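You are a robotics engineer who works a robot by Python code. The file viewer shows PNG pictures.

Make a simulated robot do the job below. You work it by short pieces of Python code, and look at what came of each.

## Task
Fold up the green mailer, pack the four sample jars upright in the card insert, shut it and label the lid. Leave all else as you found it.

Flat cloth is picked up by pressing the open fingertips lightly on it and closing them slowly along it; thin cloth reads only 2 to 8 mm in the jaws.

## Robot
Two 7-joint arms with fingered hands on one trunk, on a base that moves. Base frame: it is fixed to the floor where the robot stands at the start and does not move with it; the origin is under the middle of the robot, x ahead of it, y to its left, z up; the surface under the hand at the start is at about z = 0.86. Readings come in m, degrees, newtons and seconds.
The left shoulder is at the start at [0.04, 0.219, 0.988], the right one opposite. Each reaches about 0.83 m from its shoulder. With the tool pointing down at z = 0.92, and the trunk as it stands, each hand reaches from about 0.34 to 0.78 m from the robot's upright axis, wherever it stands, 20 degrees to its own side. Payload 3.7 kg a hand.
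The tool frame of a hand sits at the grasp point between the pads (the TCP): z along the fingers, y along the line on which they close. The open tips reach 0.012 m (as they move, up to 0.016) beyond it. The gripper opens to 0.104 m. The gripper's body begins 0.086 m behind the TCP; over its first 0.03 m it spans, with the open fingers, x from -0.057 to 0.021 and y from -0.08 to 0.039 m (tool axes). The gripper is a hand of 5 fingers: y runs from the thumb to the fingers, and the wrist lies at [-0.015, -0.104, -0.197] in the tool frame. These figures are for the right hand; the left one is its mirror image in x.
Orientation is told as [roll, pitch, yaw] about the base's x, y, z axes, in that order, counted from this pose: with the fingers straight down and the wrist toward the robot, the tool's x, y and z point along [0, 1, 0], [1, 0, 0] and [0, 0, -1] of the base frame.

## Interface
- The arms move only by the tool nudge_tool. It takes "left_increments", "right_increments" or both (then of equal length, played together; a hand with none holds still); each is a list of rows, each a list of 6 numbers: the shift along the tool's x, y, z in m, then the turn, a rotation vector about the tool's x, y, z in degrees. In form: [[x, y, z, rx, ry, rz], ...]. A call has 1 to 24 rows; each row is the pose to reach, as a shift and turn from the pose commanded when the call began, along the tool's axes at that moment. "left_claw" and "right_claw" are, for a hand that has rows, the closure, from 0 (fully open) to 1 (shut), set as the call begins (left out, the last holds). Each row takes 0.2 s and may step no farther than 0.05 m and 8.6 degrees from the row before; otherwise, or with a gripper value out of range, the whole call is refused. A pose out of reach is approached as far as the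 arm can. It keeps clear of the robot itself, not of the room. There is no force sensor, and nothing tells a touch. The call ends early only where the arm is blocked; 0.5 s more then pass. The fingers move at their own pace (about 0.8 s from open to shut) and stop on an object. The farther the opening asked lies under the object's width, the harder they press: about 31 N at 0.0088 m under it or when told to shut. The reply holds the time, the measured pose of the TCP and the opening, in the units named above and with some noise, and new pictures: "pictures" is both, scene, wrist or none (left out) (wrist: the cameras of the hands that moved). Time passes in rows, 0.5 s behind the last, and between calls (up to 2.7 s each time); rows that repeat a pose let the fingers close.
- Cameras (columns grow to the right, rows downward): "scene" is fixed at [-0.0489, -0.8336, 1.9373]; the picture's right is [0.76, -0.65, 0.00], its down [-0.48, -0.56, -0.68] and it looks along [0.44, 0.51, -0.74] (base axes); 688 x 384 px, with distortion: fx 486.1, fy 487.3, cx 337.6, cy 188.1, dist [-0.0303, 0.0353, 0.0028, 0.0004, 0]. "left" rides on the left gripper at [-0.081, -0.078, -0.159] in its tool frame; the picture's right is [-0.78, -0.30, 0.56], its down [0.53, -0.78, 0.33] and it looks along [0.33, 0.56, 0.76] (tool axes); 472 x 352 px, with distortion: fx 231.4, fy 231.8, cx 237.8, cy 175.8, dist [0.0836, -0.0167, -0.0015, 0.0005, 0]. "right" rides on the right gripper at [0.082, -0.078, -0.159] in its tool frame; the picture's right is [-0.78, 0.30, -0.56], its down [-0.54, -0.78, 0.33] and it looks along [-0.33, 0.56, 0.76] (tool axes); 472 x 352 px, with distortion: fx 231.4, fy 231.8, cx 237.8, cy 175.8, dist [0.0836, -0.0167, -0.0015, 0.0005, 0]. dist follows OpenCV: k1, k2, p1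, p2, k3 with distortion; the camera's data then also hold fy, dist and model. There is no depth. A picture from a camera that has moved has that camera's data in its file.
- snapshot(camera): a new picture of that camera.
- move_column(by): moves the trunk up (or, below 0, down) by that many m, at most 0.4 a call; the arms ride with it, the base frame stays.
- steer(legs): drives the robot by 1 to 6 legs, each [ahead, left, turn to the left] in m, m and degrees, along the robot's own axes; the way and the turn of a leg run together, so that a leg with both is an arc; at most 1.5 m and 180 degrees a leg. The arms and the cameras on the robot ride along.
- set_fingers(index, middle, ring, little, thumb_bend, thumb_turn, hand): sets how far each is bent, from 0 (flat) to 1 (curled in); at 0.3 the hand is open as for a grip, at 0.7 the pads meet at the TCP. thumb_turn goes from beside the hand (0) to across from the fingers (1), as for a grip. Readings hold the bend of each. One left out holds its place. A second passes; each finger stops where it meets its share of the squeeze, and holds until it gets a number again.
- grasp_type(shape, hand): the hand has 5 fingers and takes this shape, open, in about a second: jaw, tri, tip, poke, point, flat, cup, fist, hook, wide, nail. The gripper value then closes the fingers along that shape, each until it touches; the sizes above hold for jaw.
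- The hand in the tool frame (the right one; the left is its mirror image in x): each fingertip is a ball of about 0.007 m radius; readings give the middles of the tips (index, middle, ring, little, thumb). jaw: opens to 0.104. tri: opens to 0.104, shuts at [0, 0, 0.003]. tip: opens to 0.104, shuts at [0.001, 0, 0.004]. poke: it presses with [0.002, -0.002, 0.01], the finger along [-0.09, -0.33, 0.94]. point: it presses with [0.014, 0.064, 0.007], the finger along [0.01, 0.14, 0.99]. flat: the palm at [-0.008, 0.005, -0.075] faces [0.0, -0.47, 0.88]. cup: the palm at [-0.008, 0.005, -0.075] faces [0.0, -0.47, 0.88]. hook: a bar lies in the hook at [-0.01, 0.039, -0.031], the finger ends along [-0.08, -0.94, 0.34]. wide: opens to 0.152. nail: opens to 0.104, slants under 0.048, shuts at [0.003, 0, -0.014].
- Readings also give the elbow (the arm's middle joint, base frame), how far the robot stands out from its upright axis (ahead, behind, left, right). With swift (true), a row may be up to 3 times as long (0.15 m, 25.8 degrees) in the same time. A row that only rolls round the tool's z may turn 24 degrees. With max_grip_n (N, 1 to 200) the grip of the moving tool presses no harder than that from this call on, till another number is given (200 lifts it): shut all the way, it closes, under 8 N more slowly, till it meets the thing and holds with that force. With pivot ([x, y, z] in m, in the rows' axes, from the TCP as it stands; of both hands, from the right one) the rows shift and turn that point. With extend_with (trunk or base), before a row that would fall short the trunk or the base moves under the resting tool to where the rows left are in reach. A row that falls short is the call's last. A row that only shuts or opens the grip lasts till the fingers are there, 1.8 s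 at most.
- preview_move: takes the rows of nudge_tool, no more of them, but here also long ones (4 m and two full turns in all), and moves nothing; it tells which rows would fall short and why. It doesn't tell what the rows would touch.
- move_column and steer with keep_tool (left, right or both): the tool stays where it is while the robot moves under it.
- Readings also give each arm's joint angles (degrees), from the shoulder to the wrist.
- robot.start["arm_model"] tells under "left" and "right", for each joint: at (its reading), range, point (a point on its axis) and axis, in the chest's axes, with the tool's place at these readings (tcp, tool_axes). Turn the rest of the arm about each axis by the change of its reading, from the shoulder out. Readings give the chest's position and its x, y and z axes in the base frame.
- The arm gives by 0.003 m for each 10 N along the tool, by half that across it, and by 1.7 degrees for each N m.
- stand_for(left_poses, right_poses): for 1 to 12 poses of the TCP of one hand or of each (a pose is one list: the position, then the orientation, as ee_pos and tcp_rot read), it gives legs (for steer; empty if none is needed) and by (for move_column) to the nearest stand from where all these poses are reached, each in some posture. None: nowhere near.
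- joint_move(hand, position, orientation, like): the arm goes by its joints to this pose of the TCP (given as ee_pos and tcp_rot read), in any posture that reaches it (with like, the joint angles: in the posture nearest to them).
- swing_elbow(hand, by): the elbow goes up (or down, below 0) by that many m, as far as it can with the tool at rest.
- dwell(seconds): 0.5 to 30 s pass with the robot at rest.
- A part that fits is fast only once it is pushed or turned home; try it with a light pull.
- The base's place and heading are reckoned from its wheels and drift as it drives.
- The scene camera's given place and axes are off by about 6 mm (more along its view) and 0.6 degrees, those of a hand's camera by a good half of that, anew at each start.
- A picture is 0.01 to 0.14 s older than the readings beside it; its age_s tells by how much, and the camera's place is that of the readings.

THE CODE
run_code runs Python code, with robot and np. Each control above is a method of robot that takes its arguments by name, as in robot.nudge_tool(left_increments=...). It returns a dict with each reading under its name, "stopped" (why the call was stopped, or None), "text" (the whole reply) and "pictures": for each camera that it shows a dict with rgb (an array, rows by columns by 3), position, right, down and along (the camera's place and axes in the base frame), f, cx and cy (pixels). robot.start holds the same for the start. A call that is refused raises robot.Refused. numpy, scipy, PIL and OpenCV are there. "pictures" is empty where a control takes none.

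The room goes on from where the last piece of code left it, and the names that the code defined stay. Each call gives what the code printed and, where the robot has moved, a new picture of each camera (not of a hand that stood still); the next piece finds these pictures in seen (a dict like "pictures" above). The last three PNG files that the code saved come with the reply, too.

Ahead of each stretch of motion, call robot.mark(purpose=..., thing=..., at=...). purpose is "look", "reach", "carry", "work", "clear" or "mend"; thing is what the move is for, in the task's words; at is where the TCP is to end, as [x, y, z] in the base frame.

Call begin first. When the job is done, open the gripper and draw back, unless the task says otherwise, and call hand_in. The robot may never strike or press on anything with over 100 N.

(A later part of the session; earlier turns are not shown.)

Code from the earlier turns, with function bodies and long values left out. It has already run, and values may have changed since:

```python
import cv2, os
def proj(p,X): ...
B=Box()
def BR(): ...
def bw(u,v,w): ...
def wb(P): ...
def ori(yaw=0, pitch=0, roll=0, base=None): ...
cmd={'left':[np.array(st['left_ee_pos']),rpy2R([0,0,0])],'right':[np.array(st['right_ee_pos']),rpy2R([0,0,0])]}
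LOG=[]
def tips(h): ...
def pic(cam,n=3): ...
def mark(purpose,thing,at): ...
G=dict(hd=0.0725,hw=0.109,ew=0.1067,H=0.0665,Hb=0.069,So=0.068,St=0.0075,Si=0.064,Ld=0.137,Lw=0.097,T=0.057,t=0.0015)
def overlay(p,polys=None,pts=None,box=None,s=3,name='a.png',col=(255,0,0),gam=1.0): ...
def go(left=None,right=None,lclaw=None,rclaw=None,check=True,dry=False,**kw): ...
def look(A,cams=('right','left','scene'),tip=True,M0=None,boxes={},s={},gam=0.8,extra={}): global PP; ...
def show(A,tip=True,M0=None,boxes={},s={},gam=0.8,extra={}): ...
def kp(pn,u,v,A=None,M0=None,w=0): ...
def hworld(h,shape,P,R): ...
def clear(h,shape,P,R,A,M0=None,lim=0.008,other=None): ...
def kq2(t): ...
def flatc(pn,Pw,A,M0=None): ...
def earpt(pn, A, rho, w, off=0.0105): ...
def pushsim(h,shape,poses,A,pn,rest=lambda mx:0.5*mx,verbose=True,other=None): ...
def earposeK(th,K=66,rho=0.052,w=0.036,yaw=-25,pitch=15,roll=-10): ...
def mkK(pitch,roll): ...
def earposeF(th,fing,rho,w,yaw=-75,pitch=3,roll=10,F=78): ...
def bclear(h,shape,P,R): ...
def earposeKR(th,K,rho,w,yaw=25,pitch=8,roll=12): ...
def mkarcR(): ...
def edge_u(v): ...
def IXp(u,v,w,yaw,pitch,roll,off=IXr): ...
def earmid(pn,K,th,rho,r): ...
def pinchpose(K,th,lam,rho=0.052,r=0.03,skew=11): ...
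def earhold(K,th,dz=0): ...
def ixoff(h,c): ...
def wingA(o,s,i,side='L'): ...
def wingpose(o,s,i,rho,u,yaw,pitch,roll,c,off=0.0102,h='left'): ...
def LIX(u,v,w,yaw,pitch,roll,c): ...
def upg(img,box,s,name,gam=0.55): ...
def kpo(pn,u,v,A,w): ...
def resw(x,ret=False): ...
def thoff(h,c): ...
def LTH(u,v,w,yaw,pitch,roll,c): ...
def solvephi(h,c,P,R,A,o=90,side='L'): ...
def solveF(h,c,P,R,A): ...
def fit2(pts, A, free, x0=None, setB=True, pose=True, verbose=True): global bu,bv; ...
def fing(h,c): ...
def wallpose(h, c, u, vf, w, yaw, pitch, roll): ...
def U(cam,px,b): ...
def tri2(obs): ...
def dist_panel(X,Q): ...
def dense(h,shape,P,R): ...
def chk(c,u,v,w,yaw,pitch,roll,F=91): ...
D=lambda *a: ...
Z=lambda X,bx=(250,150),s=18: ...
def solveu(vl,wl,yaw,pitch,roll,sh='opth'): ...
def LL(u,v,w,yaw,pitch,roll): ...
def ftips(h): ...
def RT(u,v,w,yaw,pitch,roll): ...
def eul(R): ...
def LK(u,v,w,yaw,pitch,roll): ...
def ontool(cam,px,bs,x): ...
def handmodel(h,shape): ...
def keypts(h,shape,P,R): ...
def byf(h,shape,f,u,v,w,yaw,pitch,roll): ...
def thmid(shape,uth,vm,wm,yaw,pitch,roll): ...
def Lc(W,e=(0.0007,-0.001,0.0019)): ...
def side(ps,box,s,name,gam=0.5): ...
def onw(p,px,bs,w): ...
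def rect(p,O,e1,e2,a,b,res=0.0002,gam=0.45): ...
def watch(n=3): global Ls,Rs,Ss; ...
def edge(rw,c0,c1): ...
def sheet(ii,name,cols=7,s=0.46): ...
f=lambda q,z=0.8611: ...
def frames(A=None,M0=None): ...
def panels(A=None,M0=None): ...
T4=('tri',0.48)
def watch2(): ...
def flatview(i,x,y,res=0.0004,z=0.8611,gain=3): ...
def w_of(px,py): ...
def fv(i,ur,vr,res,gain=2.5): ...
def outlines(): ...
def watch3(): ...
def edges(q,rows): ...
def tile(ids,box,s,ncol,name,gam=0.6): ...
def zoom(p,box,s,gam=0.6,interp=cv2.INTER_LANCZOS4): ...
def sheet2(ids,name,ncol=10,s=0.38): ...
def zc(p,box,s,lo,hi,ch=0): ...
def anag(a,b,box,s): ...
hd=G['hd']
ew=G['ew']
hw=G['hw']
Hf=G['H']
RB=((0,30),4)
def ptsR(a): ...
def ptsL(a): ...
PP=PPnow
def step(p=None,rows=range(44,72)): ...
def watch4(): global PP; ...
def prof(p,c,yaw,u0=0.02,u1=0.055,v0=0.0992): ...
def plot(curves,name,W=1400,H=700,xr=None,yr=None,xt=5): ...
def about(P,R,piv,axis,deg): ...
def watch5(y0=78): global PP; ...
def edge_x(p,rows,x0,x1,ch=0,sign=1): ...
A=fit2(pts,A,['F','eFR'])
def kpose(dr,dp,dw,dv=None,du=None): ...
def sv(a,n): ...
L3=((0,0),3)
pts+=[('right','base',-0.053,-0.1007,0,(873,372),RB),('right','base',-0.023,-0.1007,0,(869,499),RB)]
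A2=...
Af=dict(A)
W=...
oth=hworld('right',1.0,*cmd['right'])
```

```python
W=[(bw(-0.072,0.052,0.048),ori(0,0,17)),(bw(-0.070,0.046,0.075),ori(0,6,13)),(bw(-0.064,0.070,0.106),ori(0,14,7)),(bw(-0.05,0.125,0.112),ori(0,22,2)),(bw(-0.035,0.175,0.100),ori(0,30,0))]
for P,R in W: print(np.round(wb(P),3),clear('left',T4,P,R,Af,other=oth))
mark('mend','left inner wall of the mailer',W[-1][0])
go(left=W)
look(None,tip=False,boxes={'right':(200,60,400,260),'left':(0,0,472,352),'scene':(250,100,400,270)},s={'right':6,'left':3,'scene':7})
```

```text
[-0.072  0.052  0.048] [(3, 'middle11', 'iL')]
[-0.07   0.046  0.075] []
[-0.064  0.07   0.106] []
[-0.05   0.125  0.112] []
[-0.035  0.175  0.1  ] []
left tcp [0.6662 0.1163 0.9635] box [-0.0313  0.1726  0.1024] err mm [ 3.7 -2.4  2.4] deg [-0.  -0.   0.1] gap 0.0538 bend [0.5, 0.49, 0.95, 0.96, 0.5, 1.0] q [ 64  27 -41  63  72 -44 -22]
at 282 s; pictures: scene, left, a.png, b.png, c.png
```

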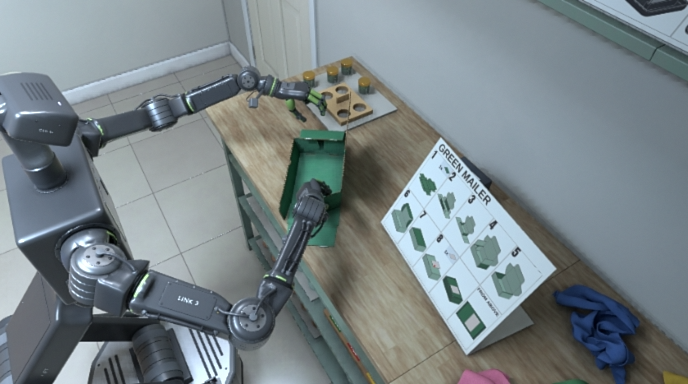

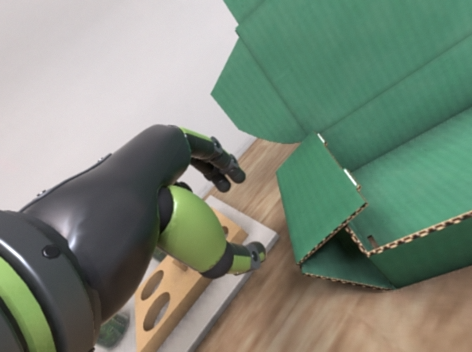

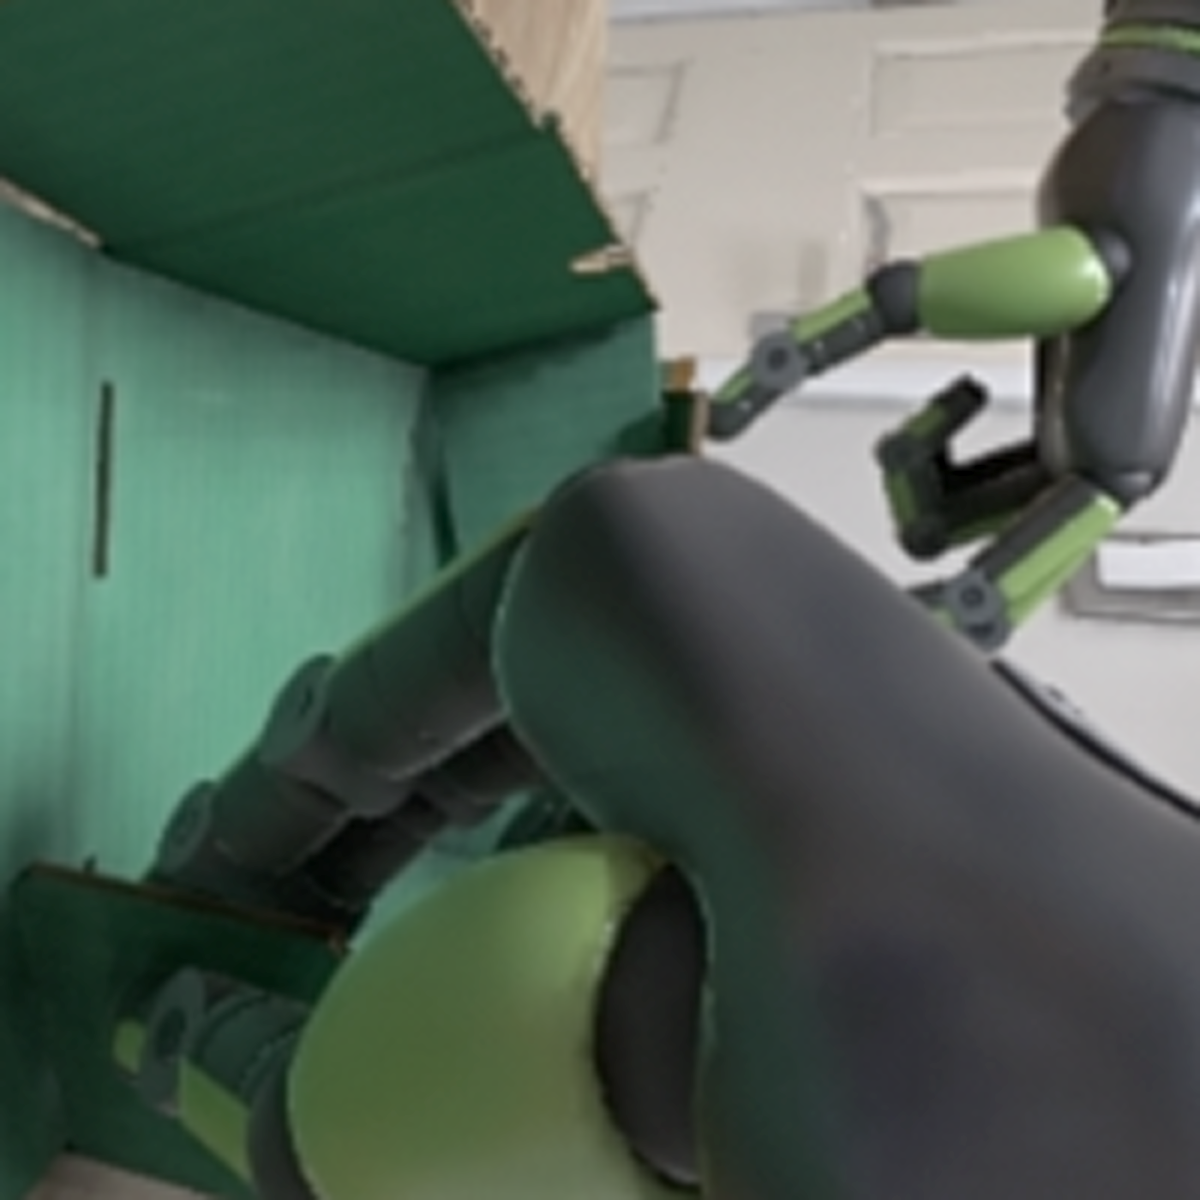

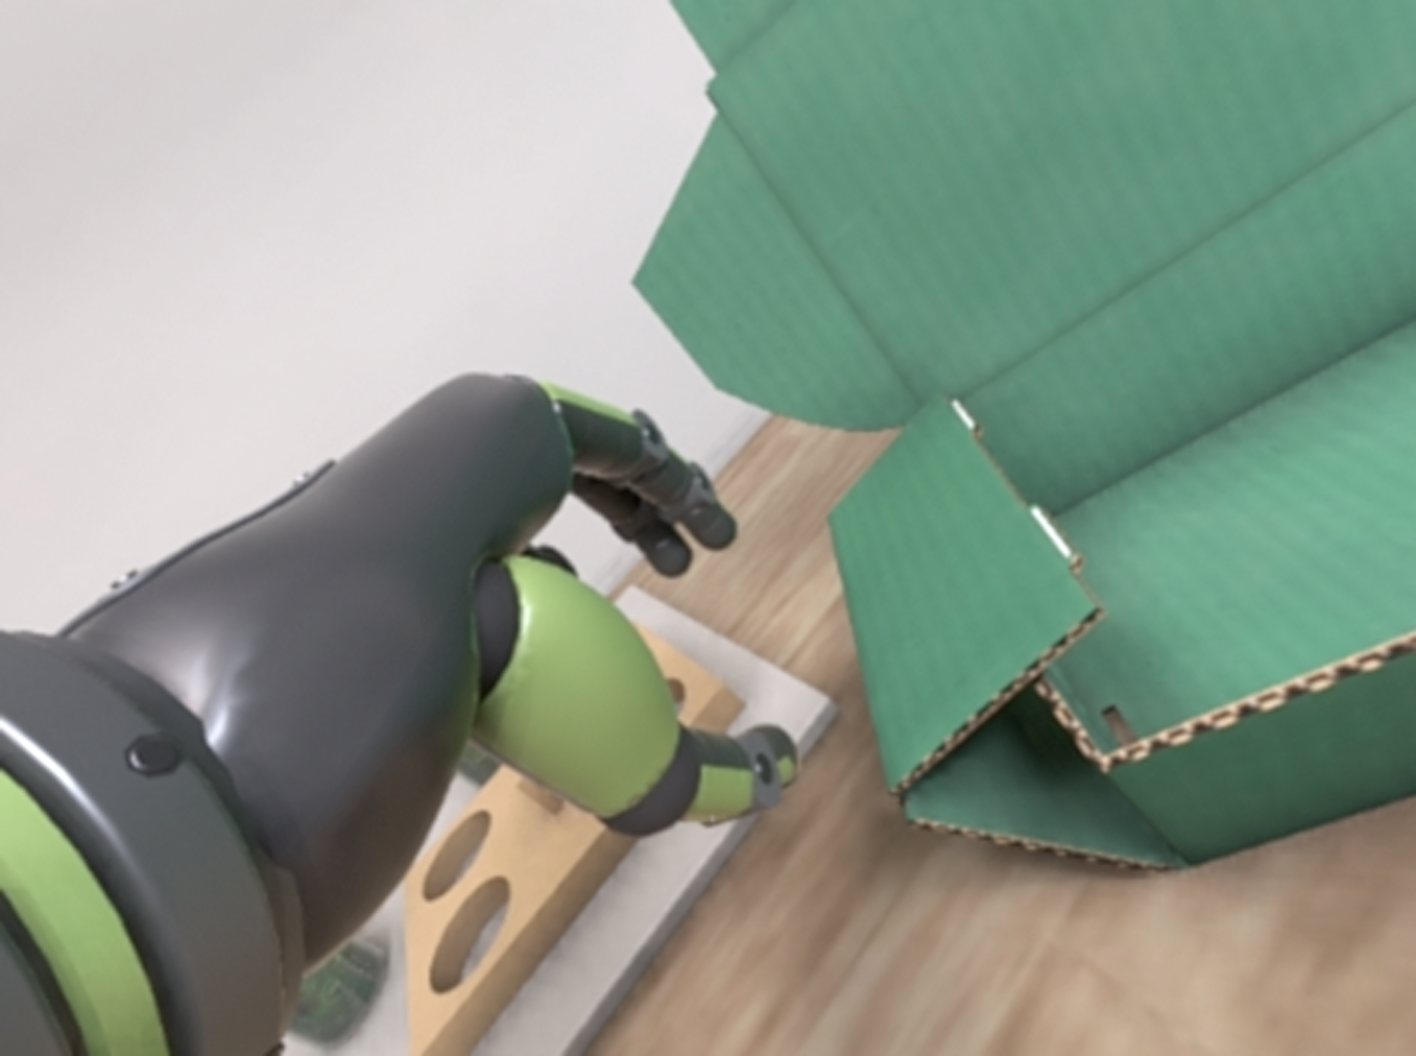

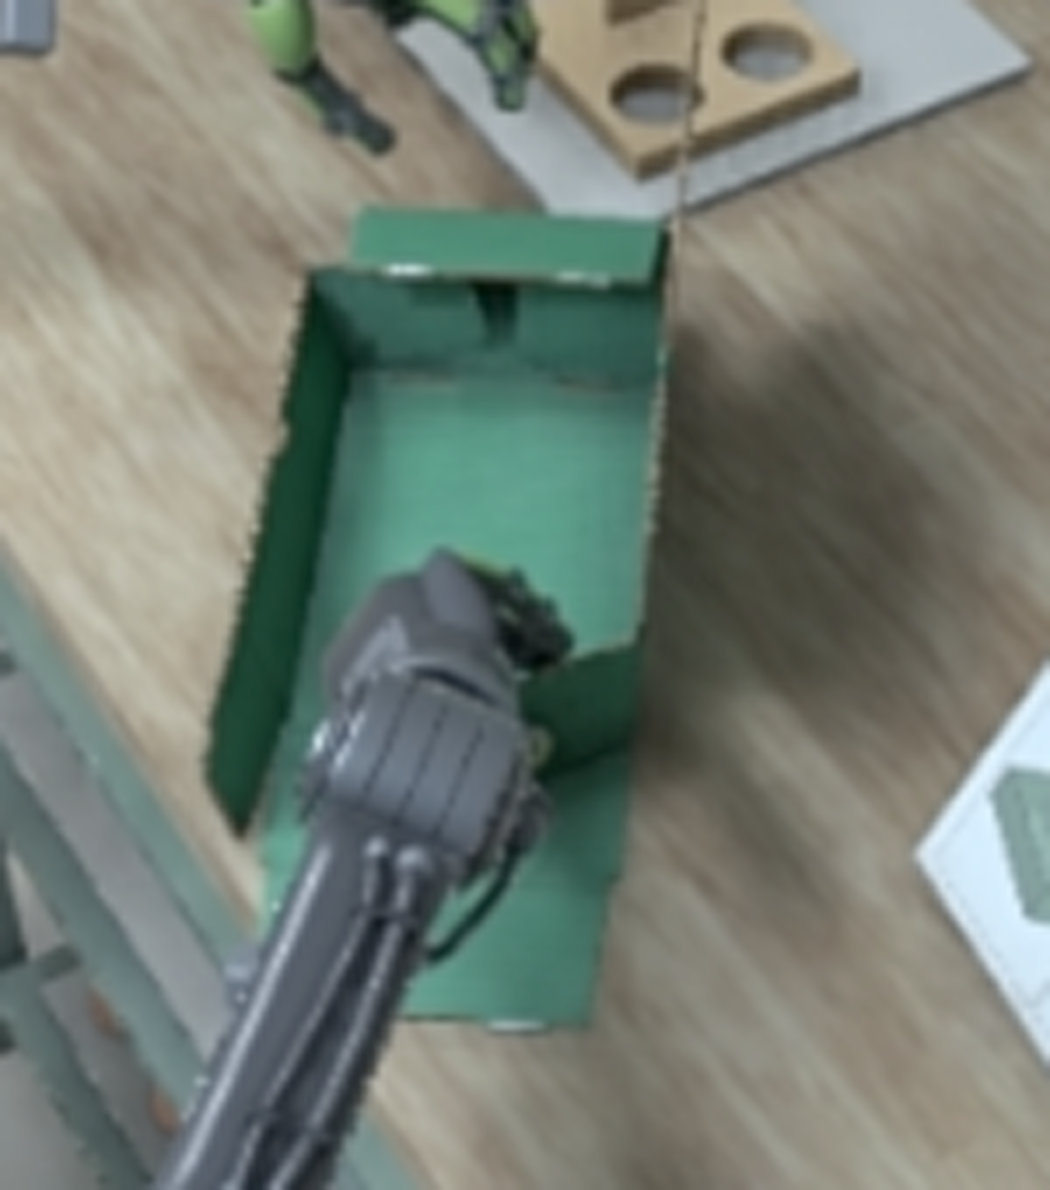

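```python
PP['left']=pic('left',8)
sv(zoom(PP['left'],(285,185,415,305),11,0.7),'a.png')
sv(zoom(PP['left'],(290,250,325,285),30,0.7),'b.png')
sv(zoom(PP['left'],(335,195,395,270),16,0.7),'c.png')
print(wb(PP['left']['position']))
```

```text
[-0.18767935  0.09127395  0.19937256]
at 282 s; pictures: a.png, b.png, c.png
```

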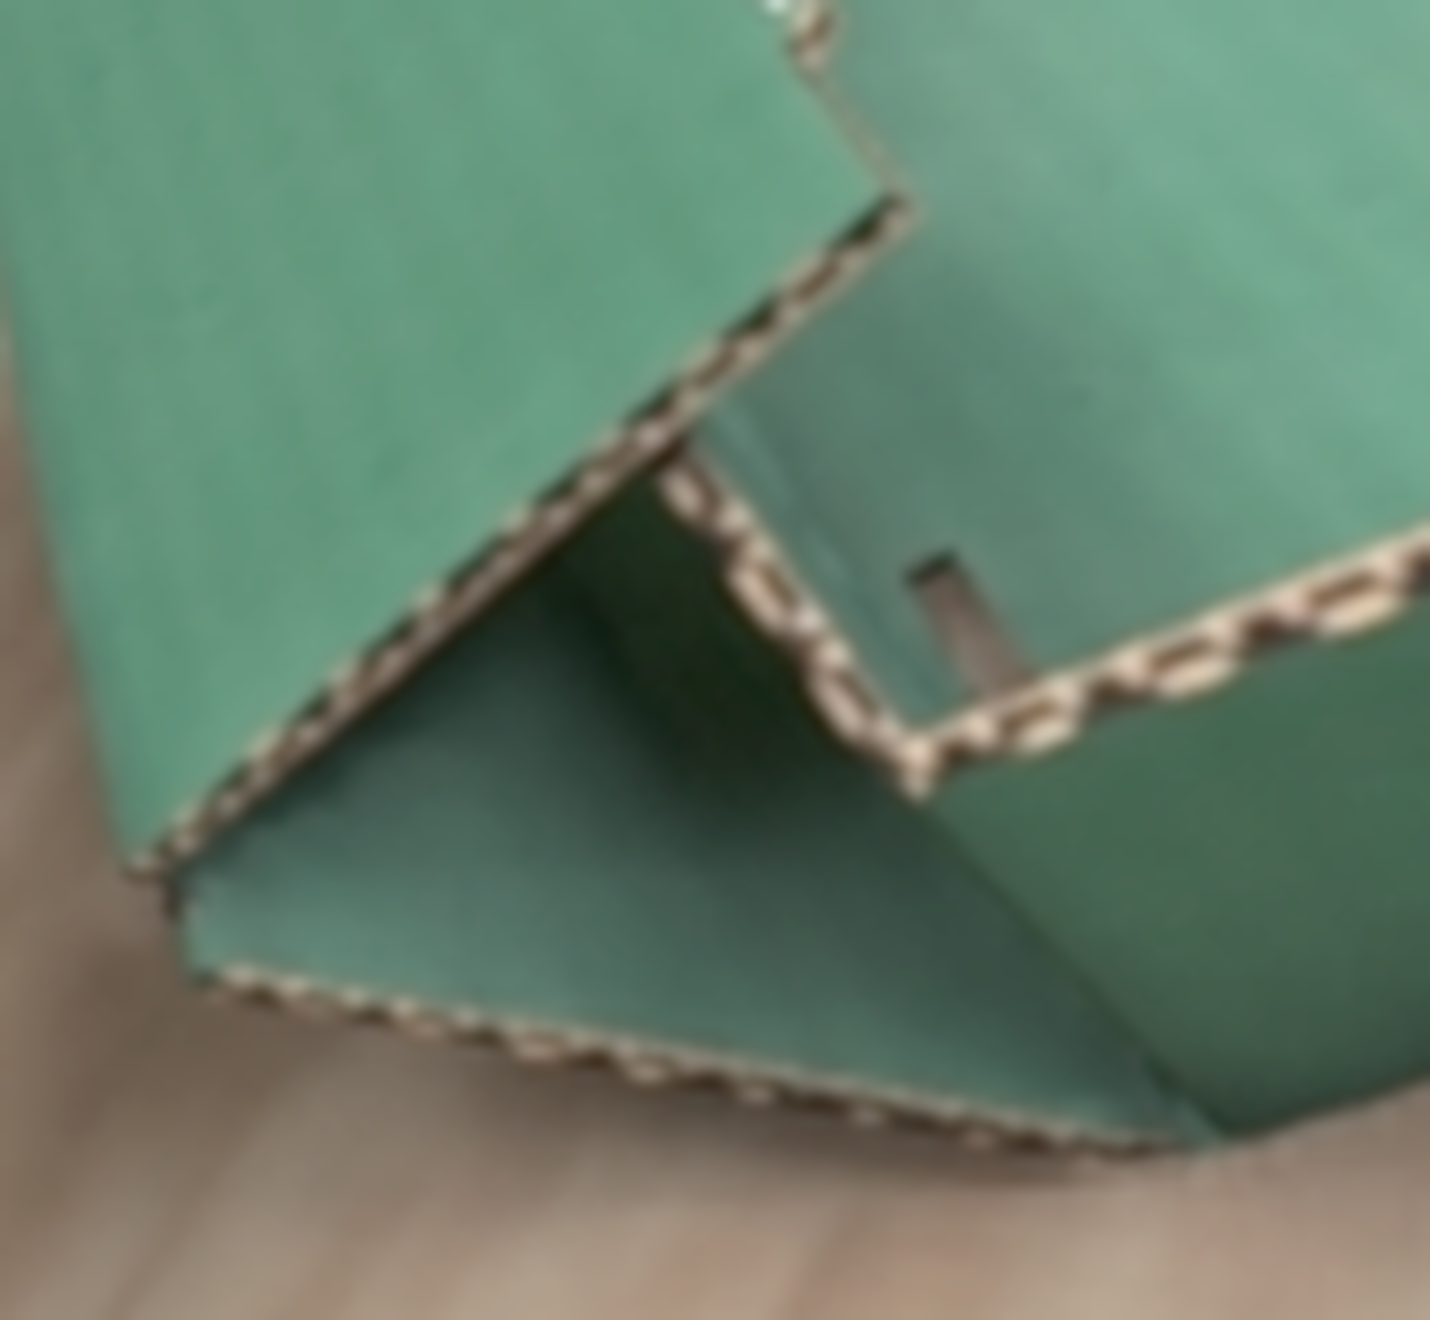

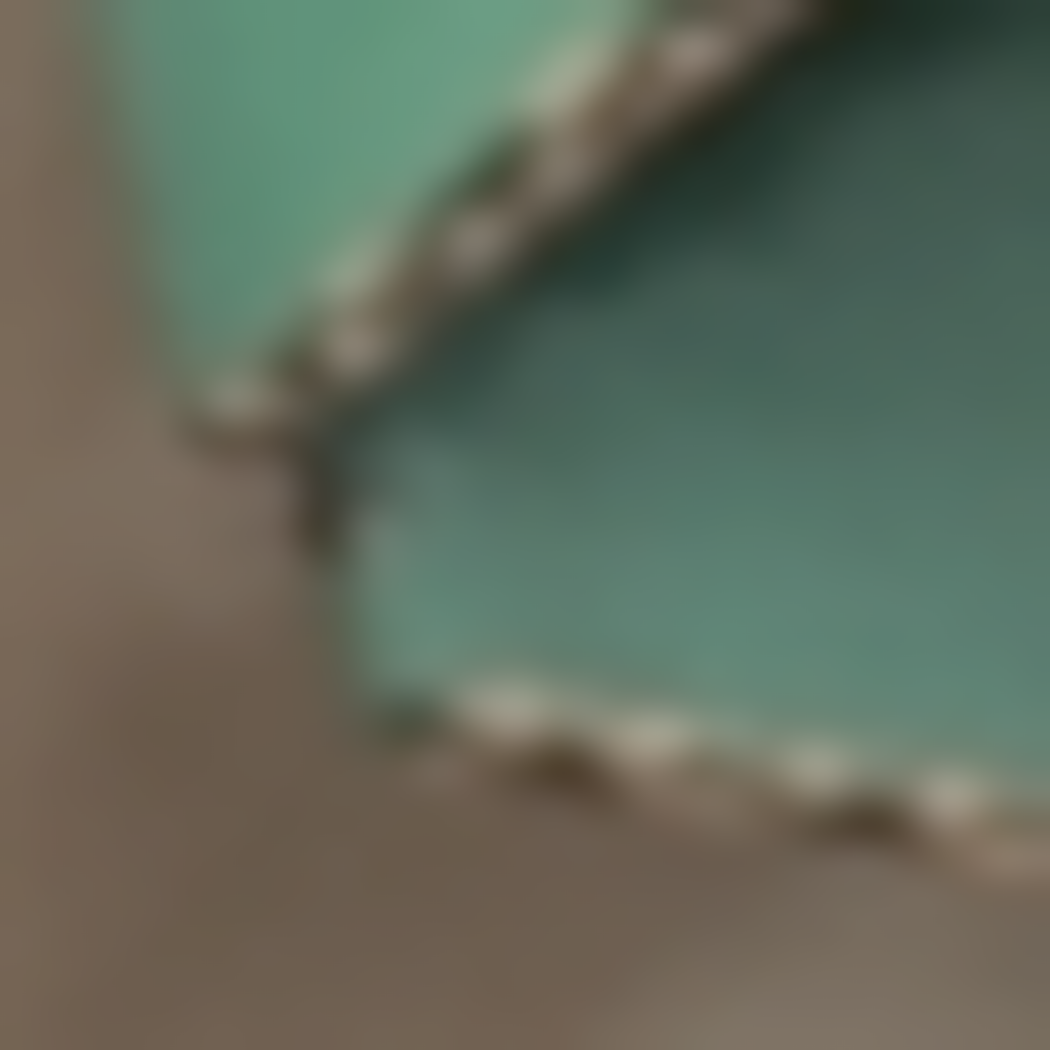

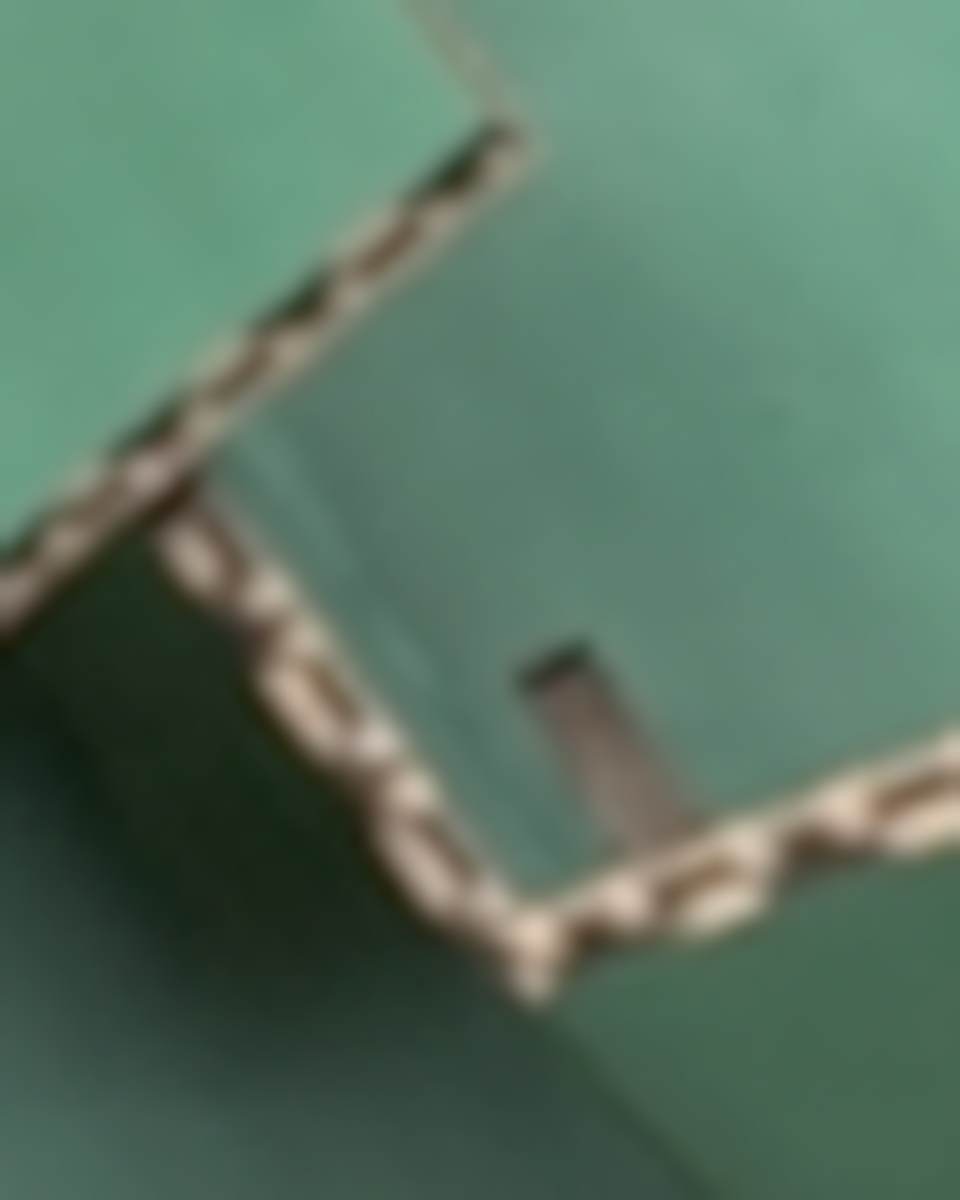

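```python
Z=((285,185),11); L3=((0,0),3)
So,St,Si=G['So'],G['St'],G['Si']; v1=hw+So; v2=v1+St; v3_=v2+Si
pts=[('left','iL',-0.0652,v3_,-0.003,(893,187),Z),('left','iL',-0.0652,v3_,0,(918,212),Z),
('left','iL',-0.0678,v2,-0.003,(128,858),Z),('left','iL',0.0678,v2,-0.003,(829,518),L3),
('left','oL',-0.0722,v1,0,(215,962),Z),('left','oL',-0.0722,hw,-0.0015,(1185,1143),Z),
('left','base',-0.023,0.1032,0,(902,577),Z),('left','base',-0.023,0.0982,0,(953,545),Z),
('left','F',-hd-Hf,ew,-0.0015,(912,757),Z),('left','base',hd-0.0015,0.08,0,(1080,500),L3)][:-1]
pts+=[('left','iL',-0.053,v3_+0.0016,-0.003,(1077,559),L3),('left','iL',-0.023,v3_+0.0016,-0.003,(1034,508),L3),('left','iL',0.023,v3_+0.0016,-0.003,(974,427),L3),('left','iL',0.053,v3_+0.0016,-0.003,(953,401),L3)]
pts+=[('left','lid',hd+G['Hb']+G['Ld'],0.0965,0,(707,92),L3)]
A.update(oL=55,sL=50,iL=65)
c0,y0=B.c.copy(),B.yaw
A2=fit2(pts,A,['oL','sL','iL','F','lid'],setB=True)
def thick(A,names):
    o={}; fr=frames(A); ol=outlines()
    for n in names:
        for w_ in (0,-0.003):
            Q=np.array([[q[0],q[1],w_,1] for q in ol[n]]); o[n+str(w_)]=(Q@fr[n].T)[:,:3]
    return o
overlay(PP['left'],thick(A2,['oL','sL','iL','F','eFL']),box=(265,120,415,305),s=8,name='a.png',gam=0.7)
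```

```text
d [-1.   0.4] -0.33 {'oL': np.float64(50.5), 'sL': np.float64(49.2), 'iL': np.float64(62.1), 'F': np.float64(76.4), 'lid': np.float64(1.4)} res [0.6 0.6 1.5 0.7 0.5 0.7 0.7 0.4 0.1 3.1 2.4 2.4 0.6 0.5] B [ 0.5664 -0.0282  0.8611] -44.9
at 282 s; pictures: a.png
```

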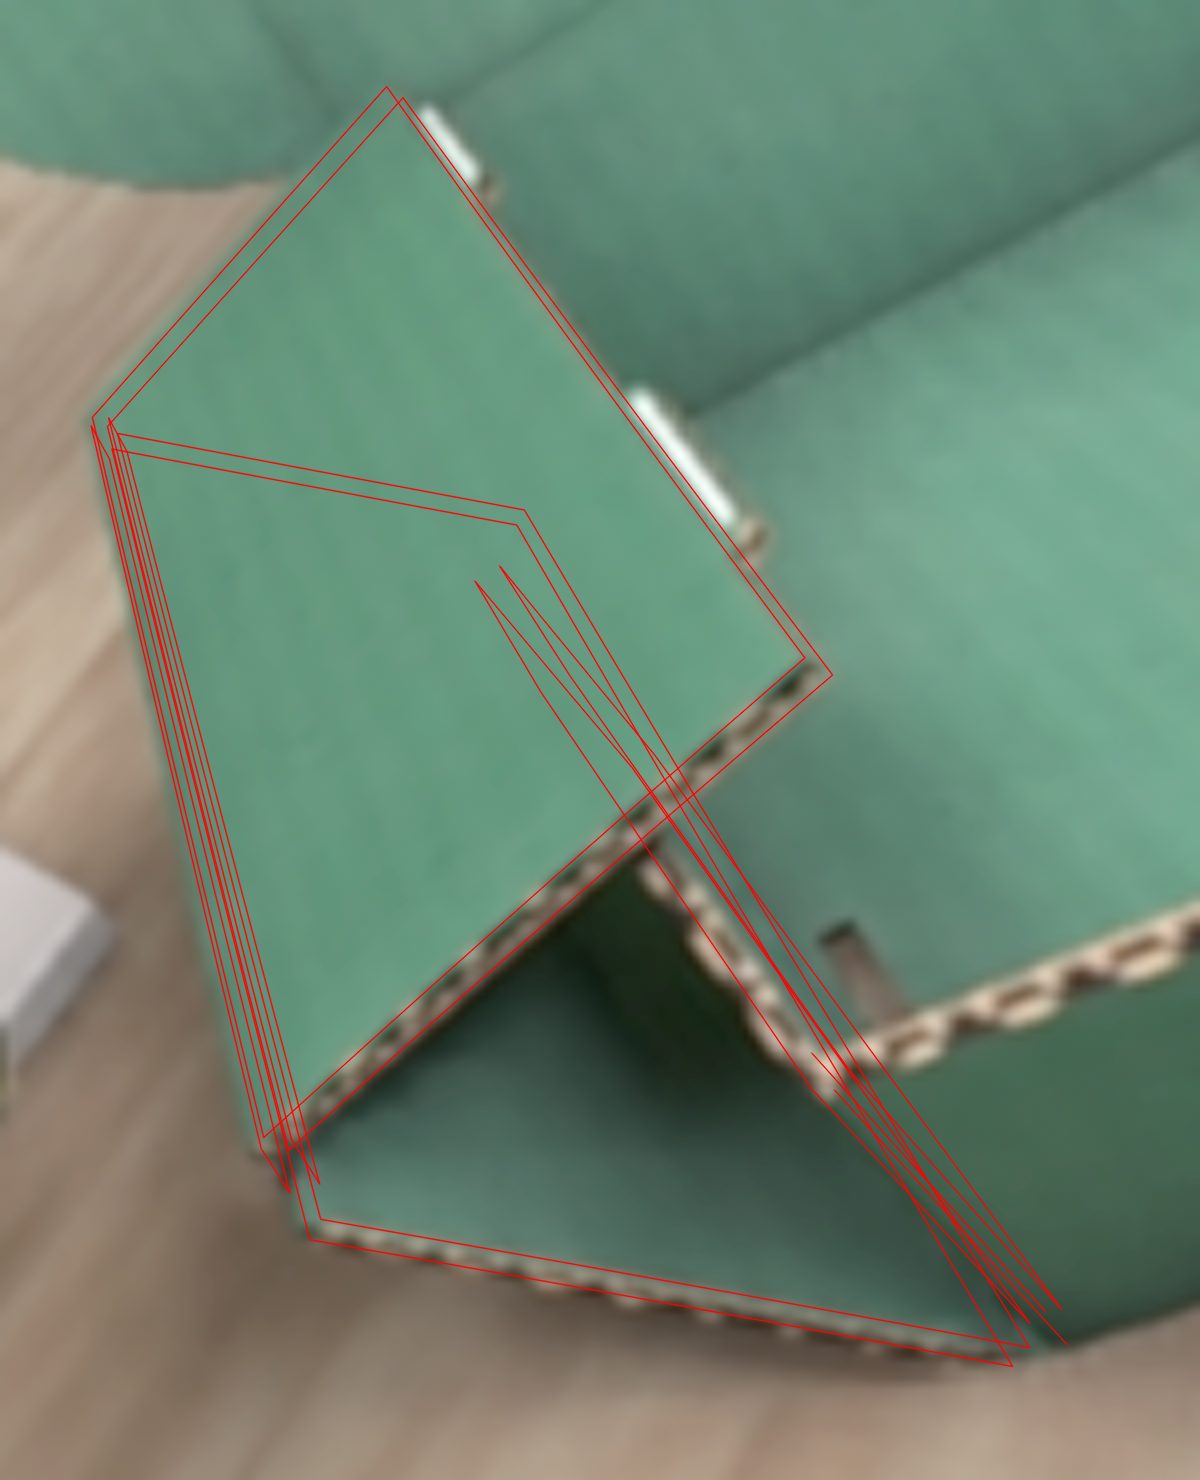

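```python
A.update(A2)
print([(i,p['cam'][0],round(p['clock'],1)) for i,p in enumerate(LOG) if i>len(LOG)-75])
```

```text
[(303, 'r', 250.8), (304, 'l', 250.8), (305, 's', 250.8), (306, 'r', 250.8), (307, 'l', 250.8), (308, 's', 250.8), (309, 'r', 250.8), (310, 'r', 253.0), (311, 'l', 253.0), (312, 's', 253.0), (313, 'r', 253.0), (314, 'r', 254.7), (315, 'l', 254.7), (316, 's', 254.7), (317, 'r', 257.2), (318, 'l', 257.2), (319, 's', 257.2), (320, 'r', 259.5), (321, 'l', 259.5), (322, 's', 259.5), (323, 'r', 260.7), (324, 'l', 260.7), (325, 's', 260.7), (326, 'r', 260.7), (327, 'l', 260.7), (328, 's', 260.7), (329, 'r', 262.4), (330, 'l', 262.4), (331, 's', 262.4), (332, 'r', 262.4), (333, 'r', 262.4), (334, 'l', 262.4), (335, 's', 262.4), (336, 'r', 263.9), (337, 'l', 263.9), (338, 's', 263.9), (339, 'r', 265.2), (340, 'l', 265.2), (341, 'r', 266.4), (342, 'l', 266.4), (343, 's', 266.4), (344, 'r', 267.4), (345, 'l', 267.4), (346, 'r', 268.1), (347, 'l', 268.1), (348, 's', 268.1), (349, 'r', 270.1), (350, 'l', 270.1), (351, 's', 270.1), (352, 'r', 271.8), (353, 'l', 271.8), (354, 's', 271.8), (355, 'r', 274.0), (356, 'l', 274.0), (357, 's', 274.0), (358, 'r', 275.4), (359, 'l', 275.4), (360, 's', 275.4), (361, 'r', 276.7), (362, 'l', 276.7), (363, 's', 276.7), (364, 'r', 277.8), (365, 'l', 277.8), (366, 's', 277.8), (367, 'r', 279.8), (368, 'l', 279.8), (369, 's', 279.8), (370, 'r', 279.8), (371, 'l', 279.8), (372, 's', 279.8), (373, 'r', 282.5), (374, 'l', 282.5), (375, 's', 282.5), (376, 'l', 282.5)]
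at 282 s; pictures: none, as the robot has not moved
```

```python
def lab(im,t):
    im=np.ascontiguousarray(im); cv2.putText(im,t,(4,18),cv2.FONT_HERSHEY_SIMPLEX,0.6,(255,255,0),2); return im
Rs=[i for i in (346,349,352,355,358,361,364,367)]
ims=[lab(zoom(LOG[i],(255,105,335,160),5,0.55),'%d %.1f'%(i,LOG[i]['clock'])) for i in Rs]
sv(np.vstack([np.hstack(ims[:4]),np.hstack(ims[4:])]),'a.png')
ims=[lab(zoom(LOG[i+1],(160,100,260,200),4,0.55),'%d %.1f'%(i+1,LOG[i]['clock'])) for i in Rs]
sv(np.vstack([np.hstack(ims[:4]),np.hstack(ims[4:])]),'b.png')
ims=[lab(zoom(LOG[i+2],(290,125,360,175),6,0.7),'%d %.1f'%(i+2,LOG[i]['clock'])) for i in Rs]
sv(np.vstack([np.hstack(ims[:4]),np.hstack(ims[4:])]),'c.png')
```

```text
at 282 s; pictures: a.png, b.png, c.png
```

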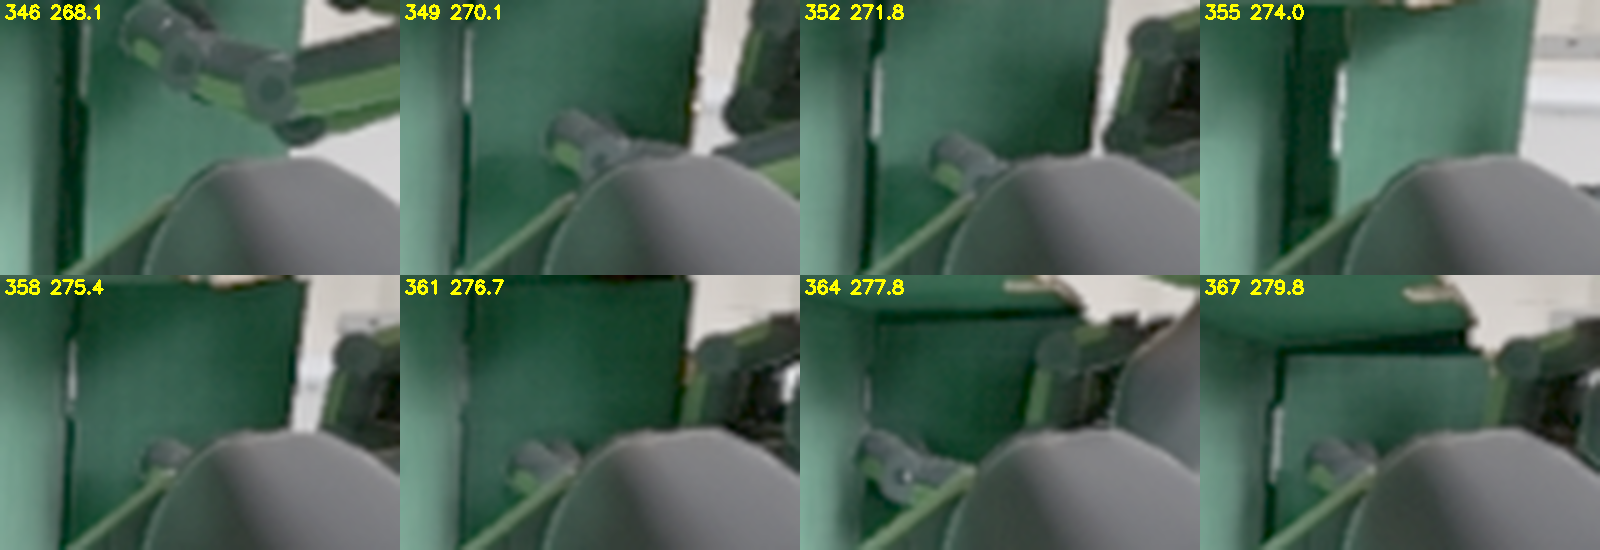

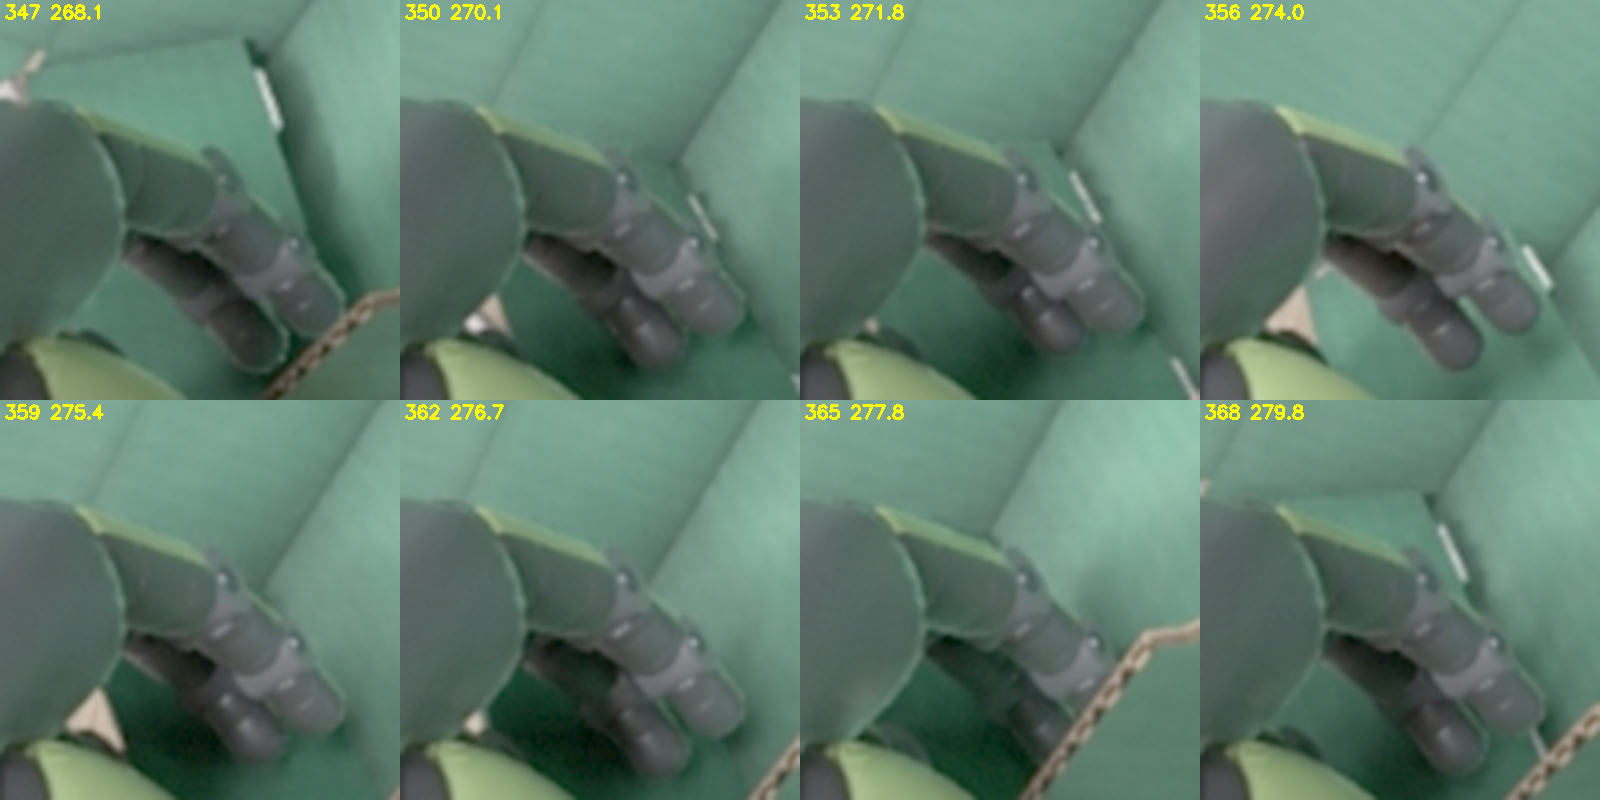

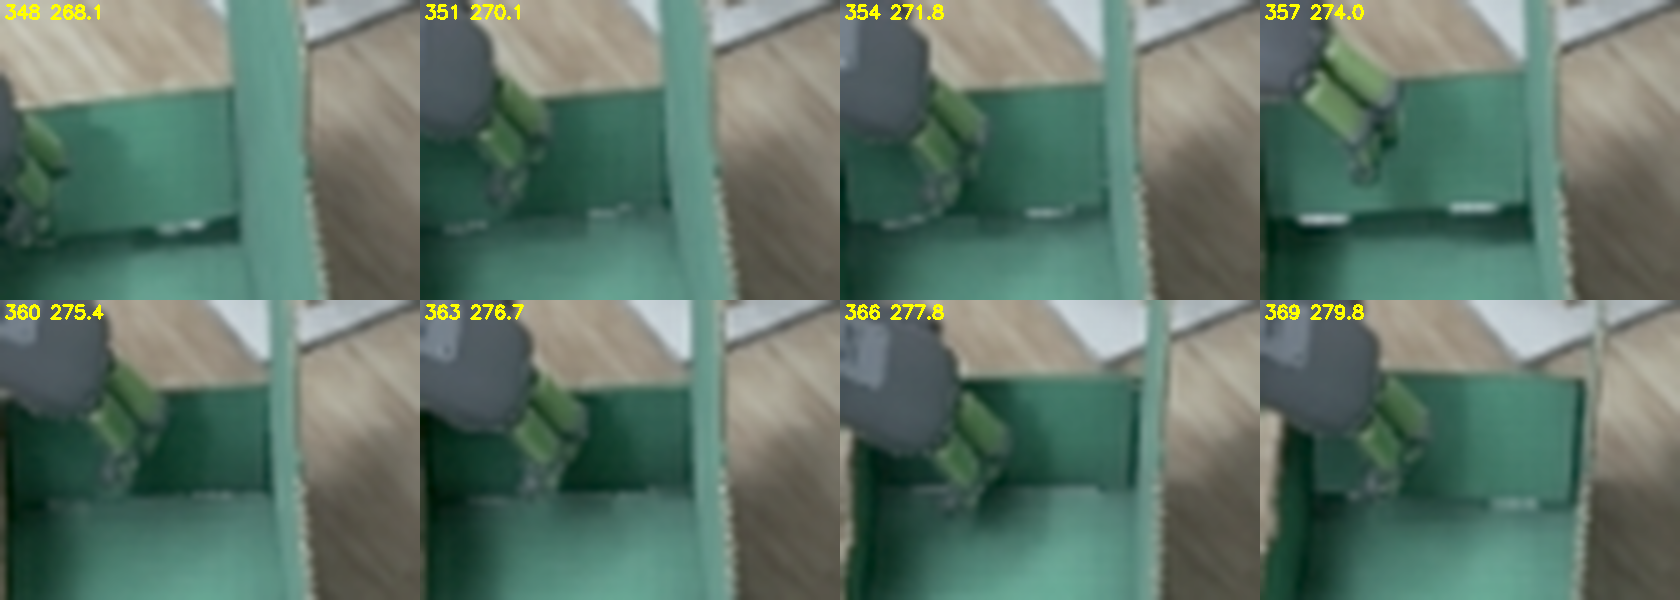

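```python
PP['right']=pic('right',10)
p=LOG[-1]
bu,bv=BR()[:,0],BR()[:,1]
im=rect(p,B.c,bv,bu,(-0.262,-0.09),(-0.08,-0.01),res=0.000125,gam=0.8)
im=np.ascontiguousarray(im)
for v in np.arange(-0.26,-0.089,0.01):
    x=int((v+0.262)/0.000125); cv2.line(im,(x,0),(x,12),(255,0,0),1); cv2.putText(im,'%d'%round(-v*1000),(x-14,28),cv2.FONT_HERSHEY_SIMPLEX,0.45,(255,0,0),1)
sv(im,'a.png')
# profiles along v
def pv(u0,u1,va,vb,res=0.0001):
    im=rect(p,B.c,bv,bu,(va,vb),(u0,u1),res=res,gam=1).astype(float); return np.arange(va,vb,res)[:im.shape[1]],im.mean(0)
for nm,(u0,u1,va,vb) in {'mid crease':(-0.03,-0.02,-0.19,-0.17),'slot':(-0.04,-0.03,-0.112,-0.094),'tab':(-0.042,-0.034,-0.258,-0.24),'foot':(-0.015,-0.005,-0.258,-0.24)}.items():
    x,y=pv(u0,u1,va,vb); print(nm); print(' '.join('%.1f:%d/%d'%(-a*1000,b[0],b[1]) for a,b in zip(x[::4],y[::4])))
```

```text
mid crease
190.0:95/158 189.6:97/158 189.2:97/159 188.8:98/159 188.4:98/159 188.0:98/158 187.6:97/157 187.2:97/156 186.8:96/154 186.4:95/153 186.0:95/151 185.6:94/150 185.2:93/148 184.8:91/145 184.4:88/142 184.0:86/140 183.6:85/140 183.2:87/141 182.8:90/144 182.4:92/148 182.0:93/149 181.6:94/150 181.2:94/150 180.8:93/149 180.4:92/148 180.0:91/147 179.6:90/146 179.2:89/145 178.8:87/144 178.4:85/142 178.0:83/140 177.6:82/139 177.2:82/139 176.8:83/141 176.4:86/143 176.0:88/146 175.6:89/147 175.2:89/147 174.8:88/147 174.4:88/148 174.0:88/148 173.6:87/148 173.2:88/148 172.8:88/149 172.4:87/150 172.0:87/151 171.6:88/152 171.2:88/153 170.8:89/154 170.4:90/155
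slot
112.0:90/146 111.6:89/145 111.2:89/143 110.8:88/143 110.4:88/142 110.0:89/142 109.6:91/142 109.2:94/143 108.8:98/146 108.4:102/148 108.0:103/147 107.6:100/141 107.2:92/129 106.8:81/115 106.4:68/100 106.0:55/85 105.6:44/71 105.2:35/60 104.8:29/52 104.4:27/49 104.0:27/49 103.6:31/53 103.2:36/59 102.8:44/68 102.4:53/79 102.0:62/91 101.6:72/104 101.2:82/116 100.8:90/127 100.4:94/135 100.0:97/141 99.6:99/145 99.2:100/149 98.8:101/152 98.4:100/154 98.0:99/154 97.6:97/154 97.2:95/153 96.8:94/153 96.4:93/153 96.0:92/153 95.6:92/153 95.2:92/153 94.8:92/153 94.4:91/153
tab
258.0:0/0 257.6:0/0 257.2:0/0 256.8:0/0 256.4:0/0 256.0:0/0 255.6:0/0 255.2:0/0 254.8:0/0 254.4:14/13 254.0:72/64 253.6:114/101 253.2:109/97 252.8:97/85 252.4:70/58 252.0:75/61 251.6:107/93 251.2:146/161 250.8:123/161 250.4:236/249 250.0:248/254 249.6:247/253 249.2:118/161 248.8:99/159 248.4:99/161 248.0:98/161 247.6:98/161 247.2:97/161 246.8:97/160 246.4:96/160 246.0:96/159 245.6:95/158 245.2:94/158 244.8:93/157 244.4:92/156 244.0:92/156 243.6:91/155 243.2:91/155 242.8:92/156 242.4:93/157 242.0:94/158 241.6:94/158 241.2:95/159 240.8:95/159 240.4:96/159 240.0:95/159
foot
258.0:0/0 257.6:0/0 257.2:0/0 256.8:43/38 256.4:127/112 256.0:163/142 255.6:160/140 255.2:159/139 254.8:158/138 254.4:155/135 254.0:153/133 253.6:150/130 253.2:147/127 252.8:145/125 252.4:143/123 252.0:139/120 251.6:134/115 251.2:119/103 250.8:97/84 250.4:82/71 250.0:66/57 249.6:45/37 249.2:50/41 248.8:66/58 248.4:109/122 248.0:108/154 247.6:98/156 247.2:96/156 246.8:95/155 246.4:94/155 246.0:94/154 245.6:93/153 245.2:92/152 244.8:92/152 244.4:91/152 244.0:91/152 243.6:91/152 243.2:91/153 242.8:92/153 242.4:92/153 242.0:93/154 241.6:93/154 241.2:93/154 240.8:93/154 240.4:94/154 240.0:94/155
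at 282 s; pictures: a.png
```

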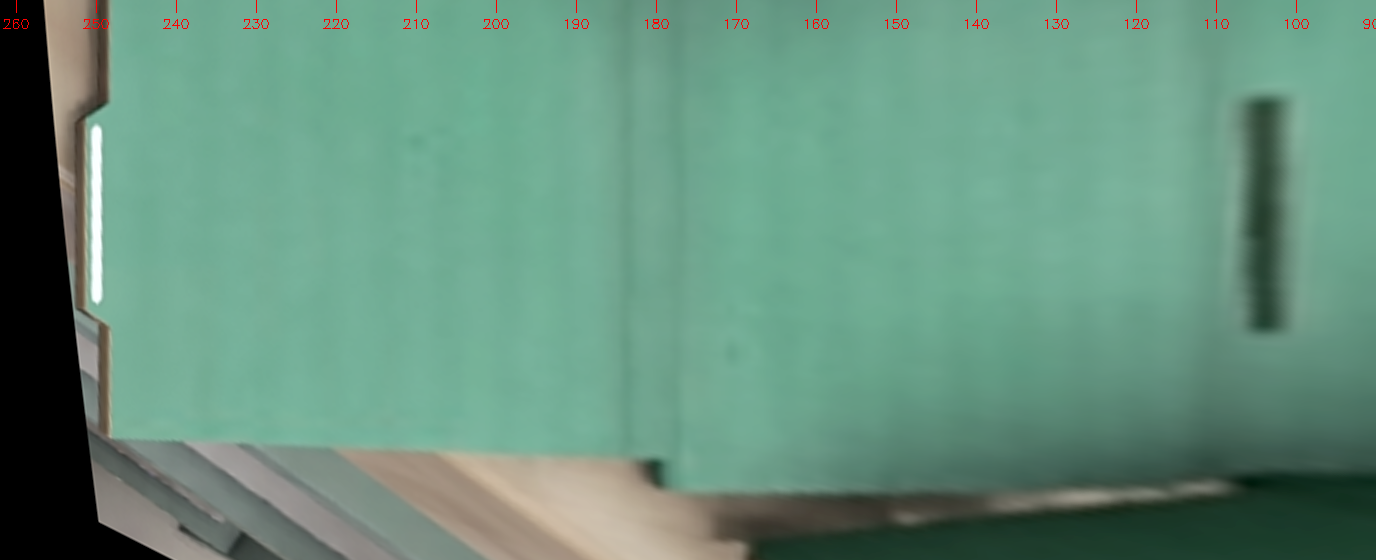

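```python
def campose(h,P,R):
    o=np.array([-0.081,-0.078,-0.159]) if h=='left' else np.array([0.082,-0.078,-0.159])
    return wb(P+R@o)
W=[(bw(-0.045,0.235,0.075),ori(10,38,0)),(bw(-0.046,0.272,0.046),ori(20,46,0))]
for P,R in W: print(np.round(campose('left',P,R),3),clear('left',T4,P,R,A,lim=0.02))
go(left=W,dry=True);
```

```text
[-0.188  0.128  0.152] []
[-0.177  0.138  0.1  ] [(15, 'thumb15', 'table')]
4 rows every row is in reach
left fingertips at the last pose, as now bent (base frame): [[0.747, 0.176, 0.931], [0.754, 0.192, 0.931], [0.697, 0.236, 0.943], [0.696, 0.249, 0.947], [0.706, 0.205, 0.883]]
at 282 s; pictures: scene
```

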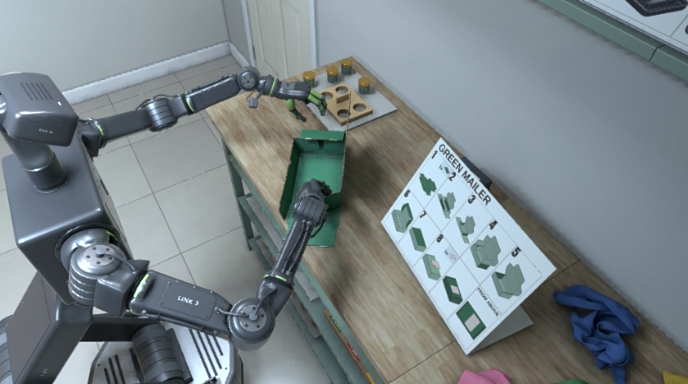

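```python
mark('look','left side wall of the mailer',W[-1][0])
go(left=W)
PP['left']=pic('left',8); PP['right']=pic('right',4)
sv(zoom(PP['left'],(0,0,472,352),3,0.7),'a.png')
c=proj(PP['left'],kp('sL',-0.0678,v2,A)); print(c)
x,y=int(c[0]),int(c[1])
sv(zoom(PP['left'],(x-25,y-25,x+25,y+25),24,0.6),'b.png'); ZB=((x-25,y-25),24); print(ZB)
```

```text
left tcp [0.727  0.196  0.9082] box [-0.0445  0.2722  0.0471] err mm [1.5 0.2 1.1] deg [-0.2 -0.4  0. ] gap 0.0538 bend [0.5, 0.49, 0.95, 0.96, 0.5, 1.0] q [ 52  27 -34  57  62 -14 -20]
[397.32627667 134.48114579]
((372, 109), 24)
at 284 s; pictures: scene, left, a.png, b.png
```

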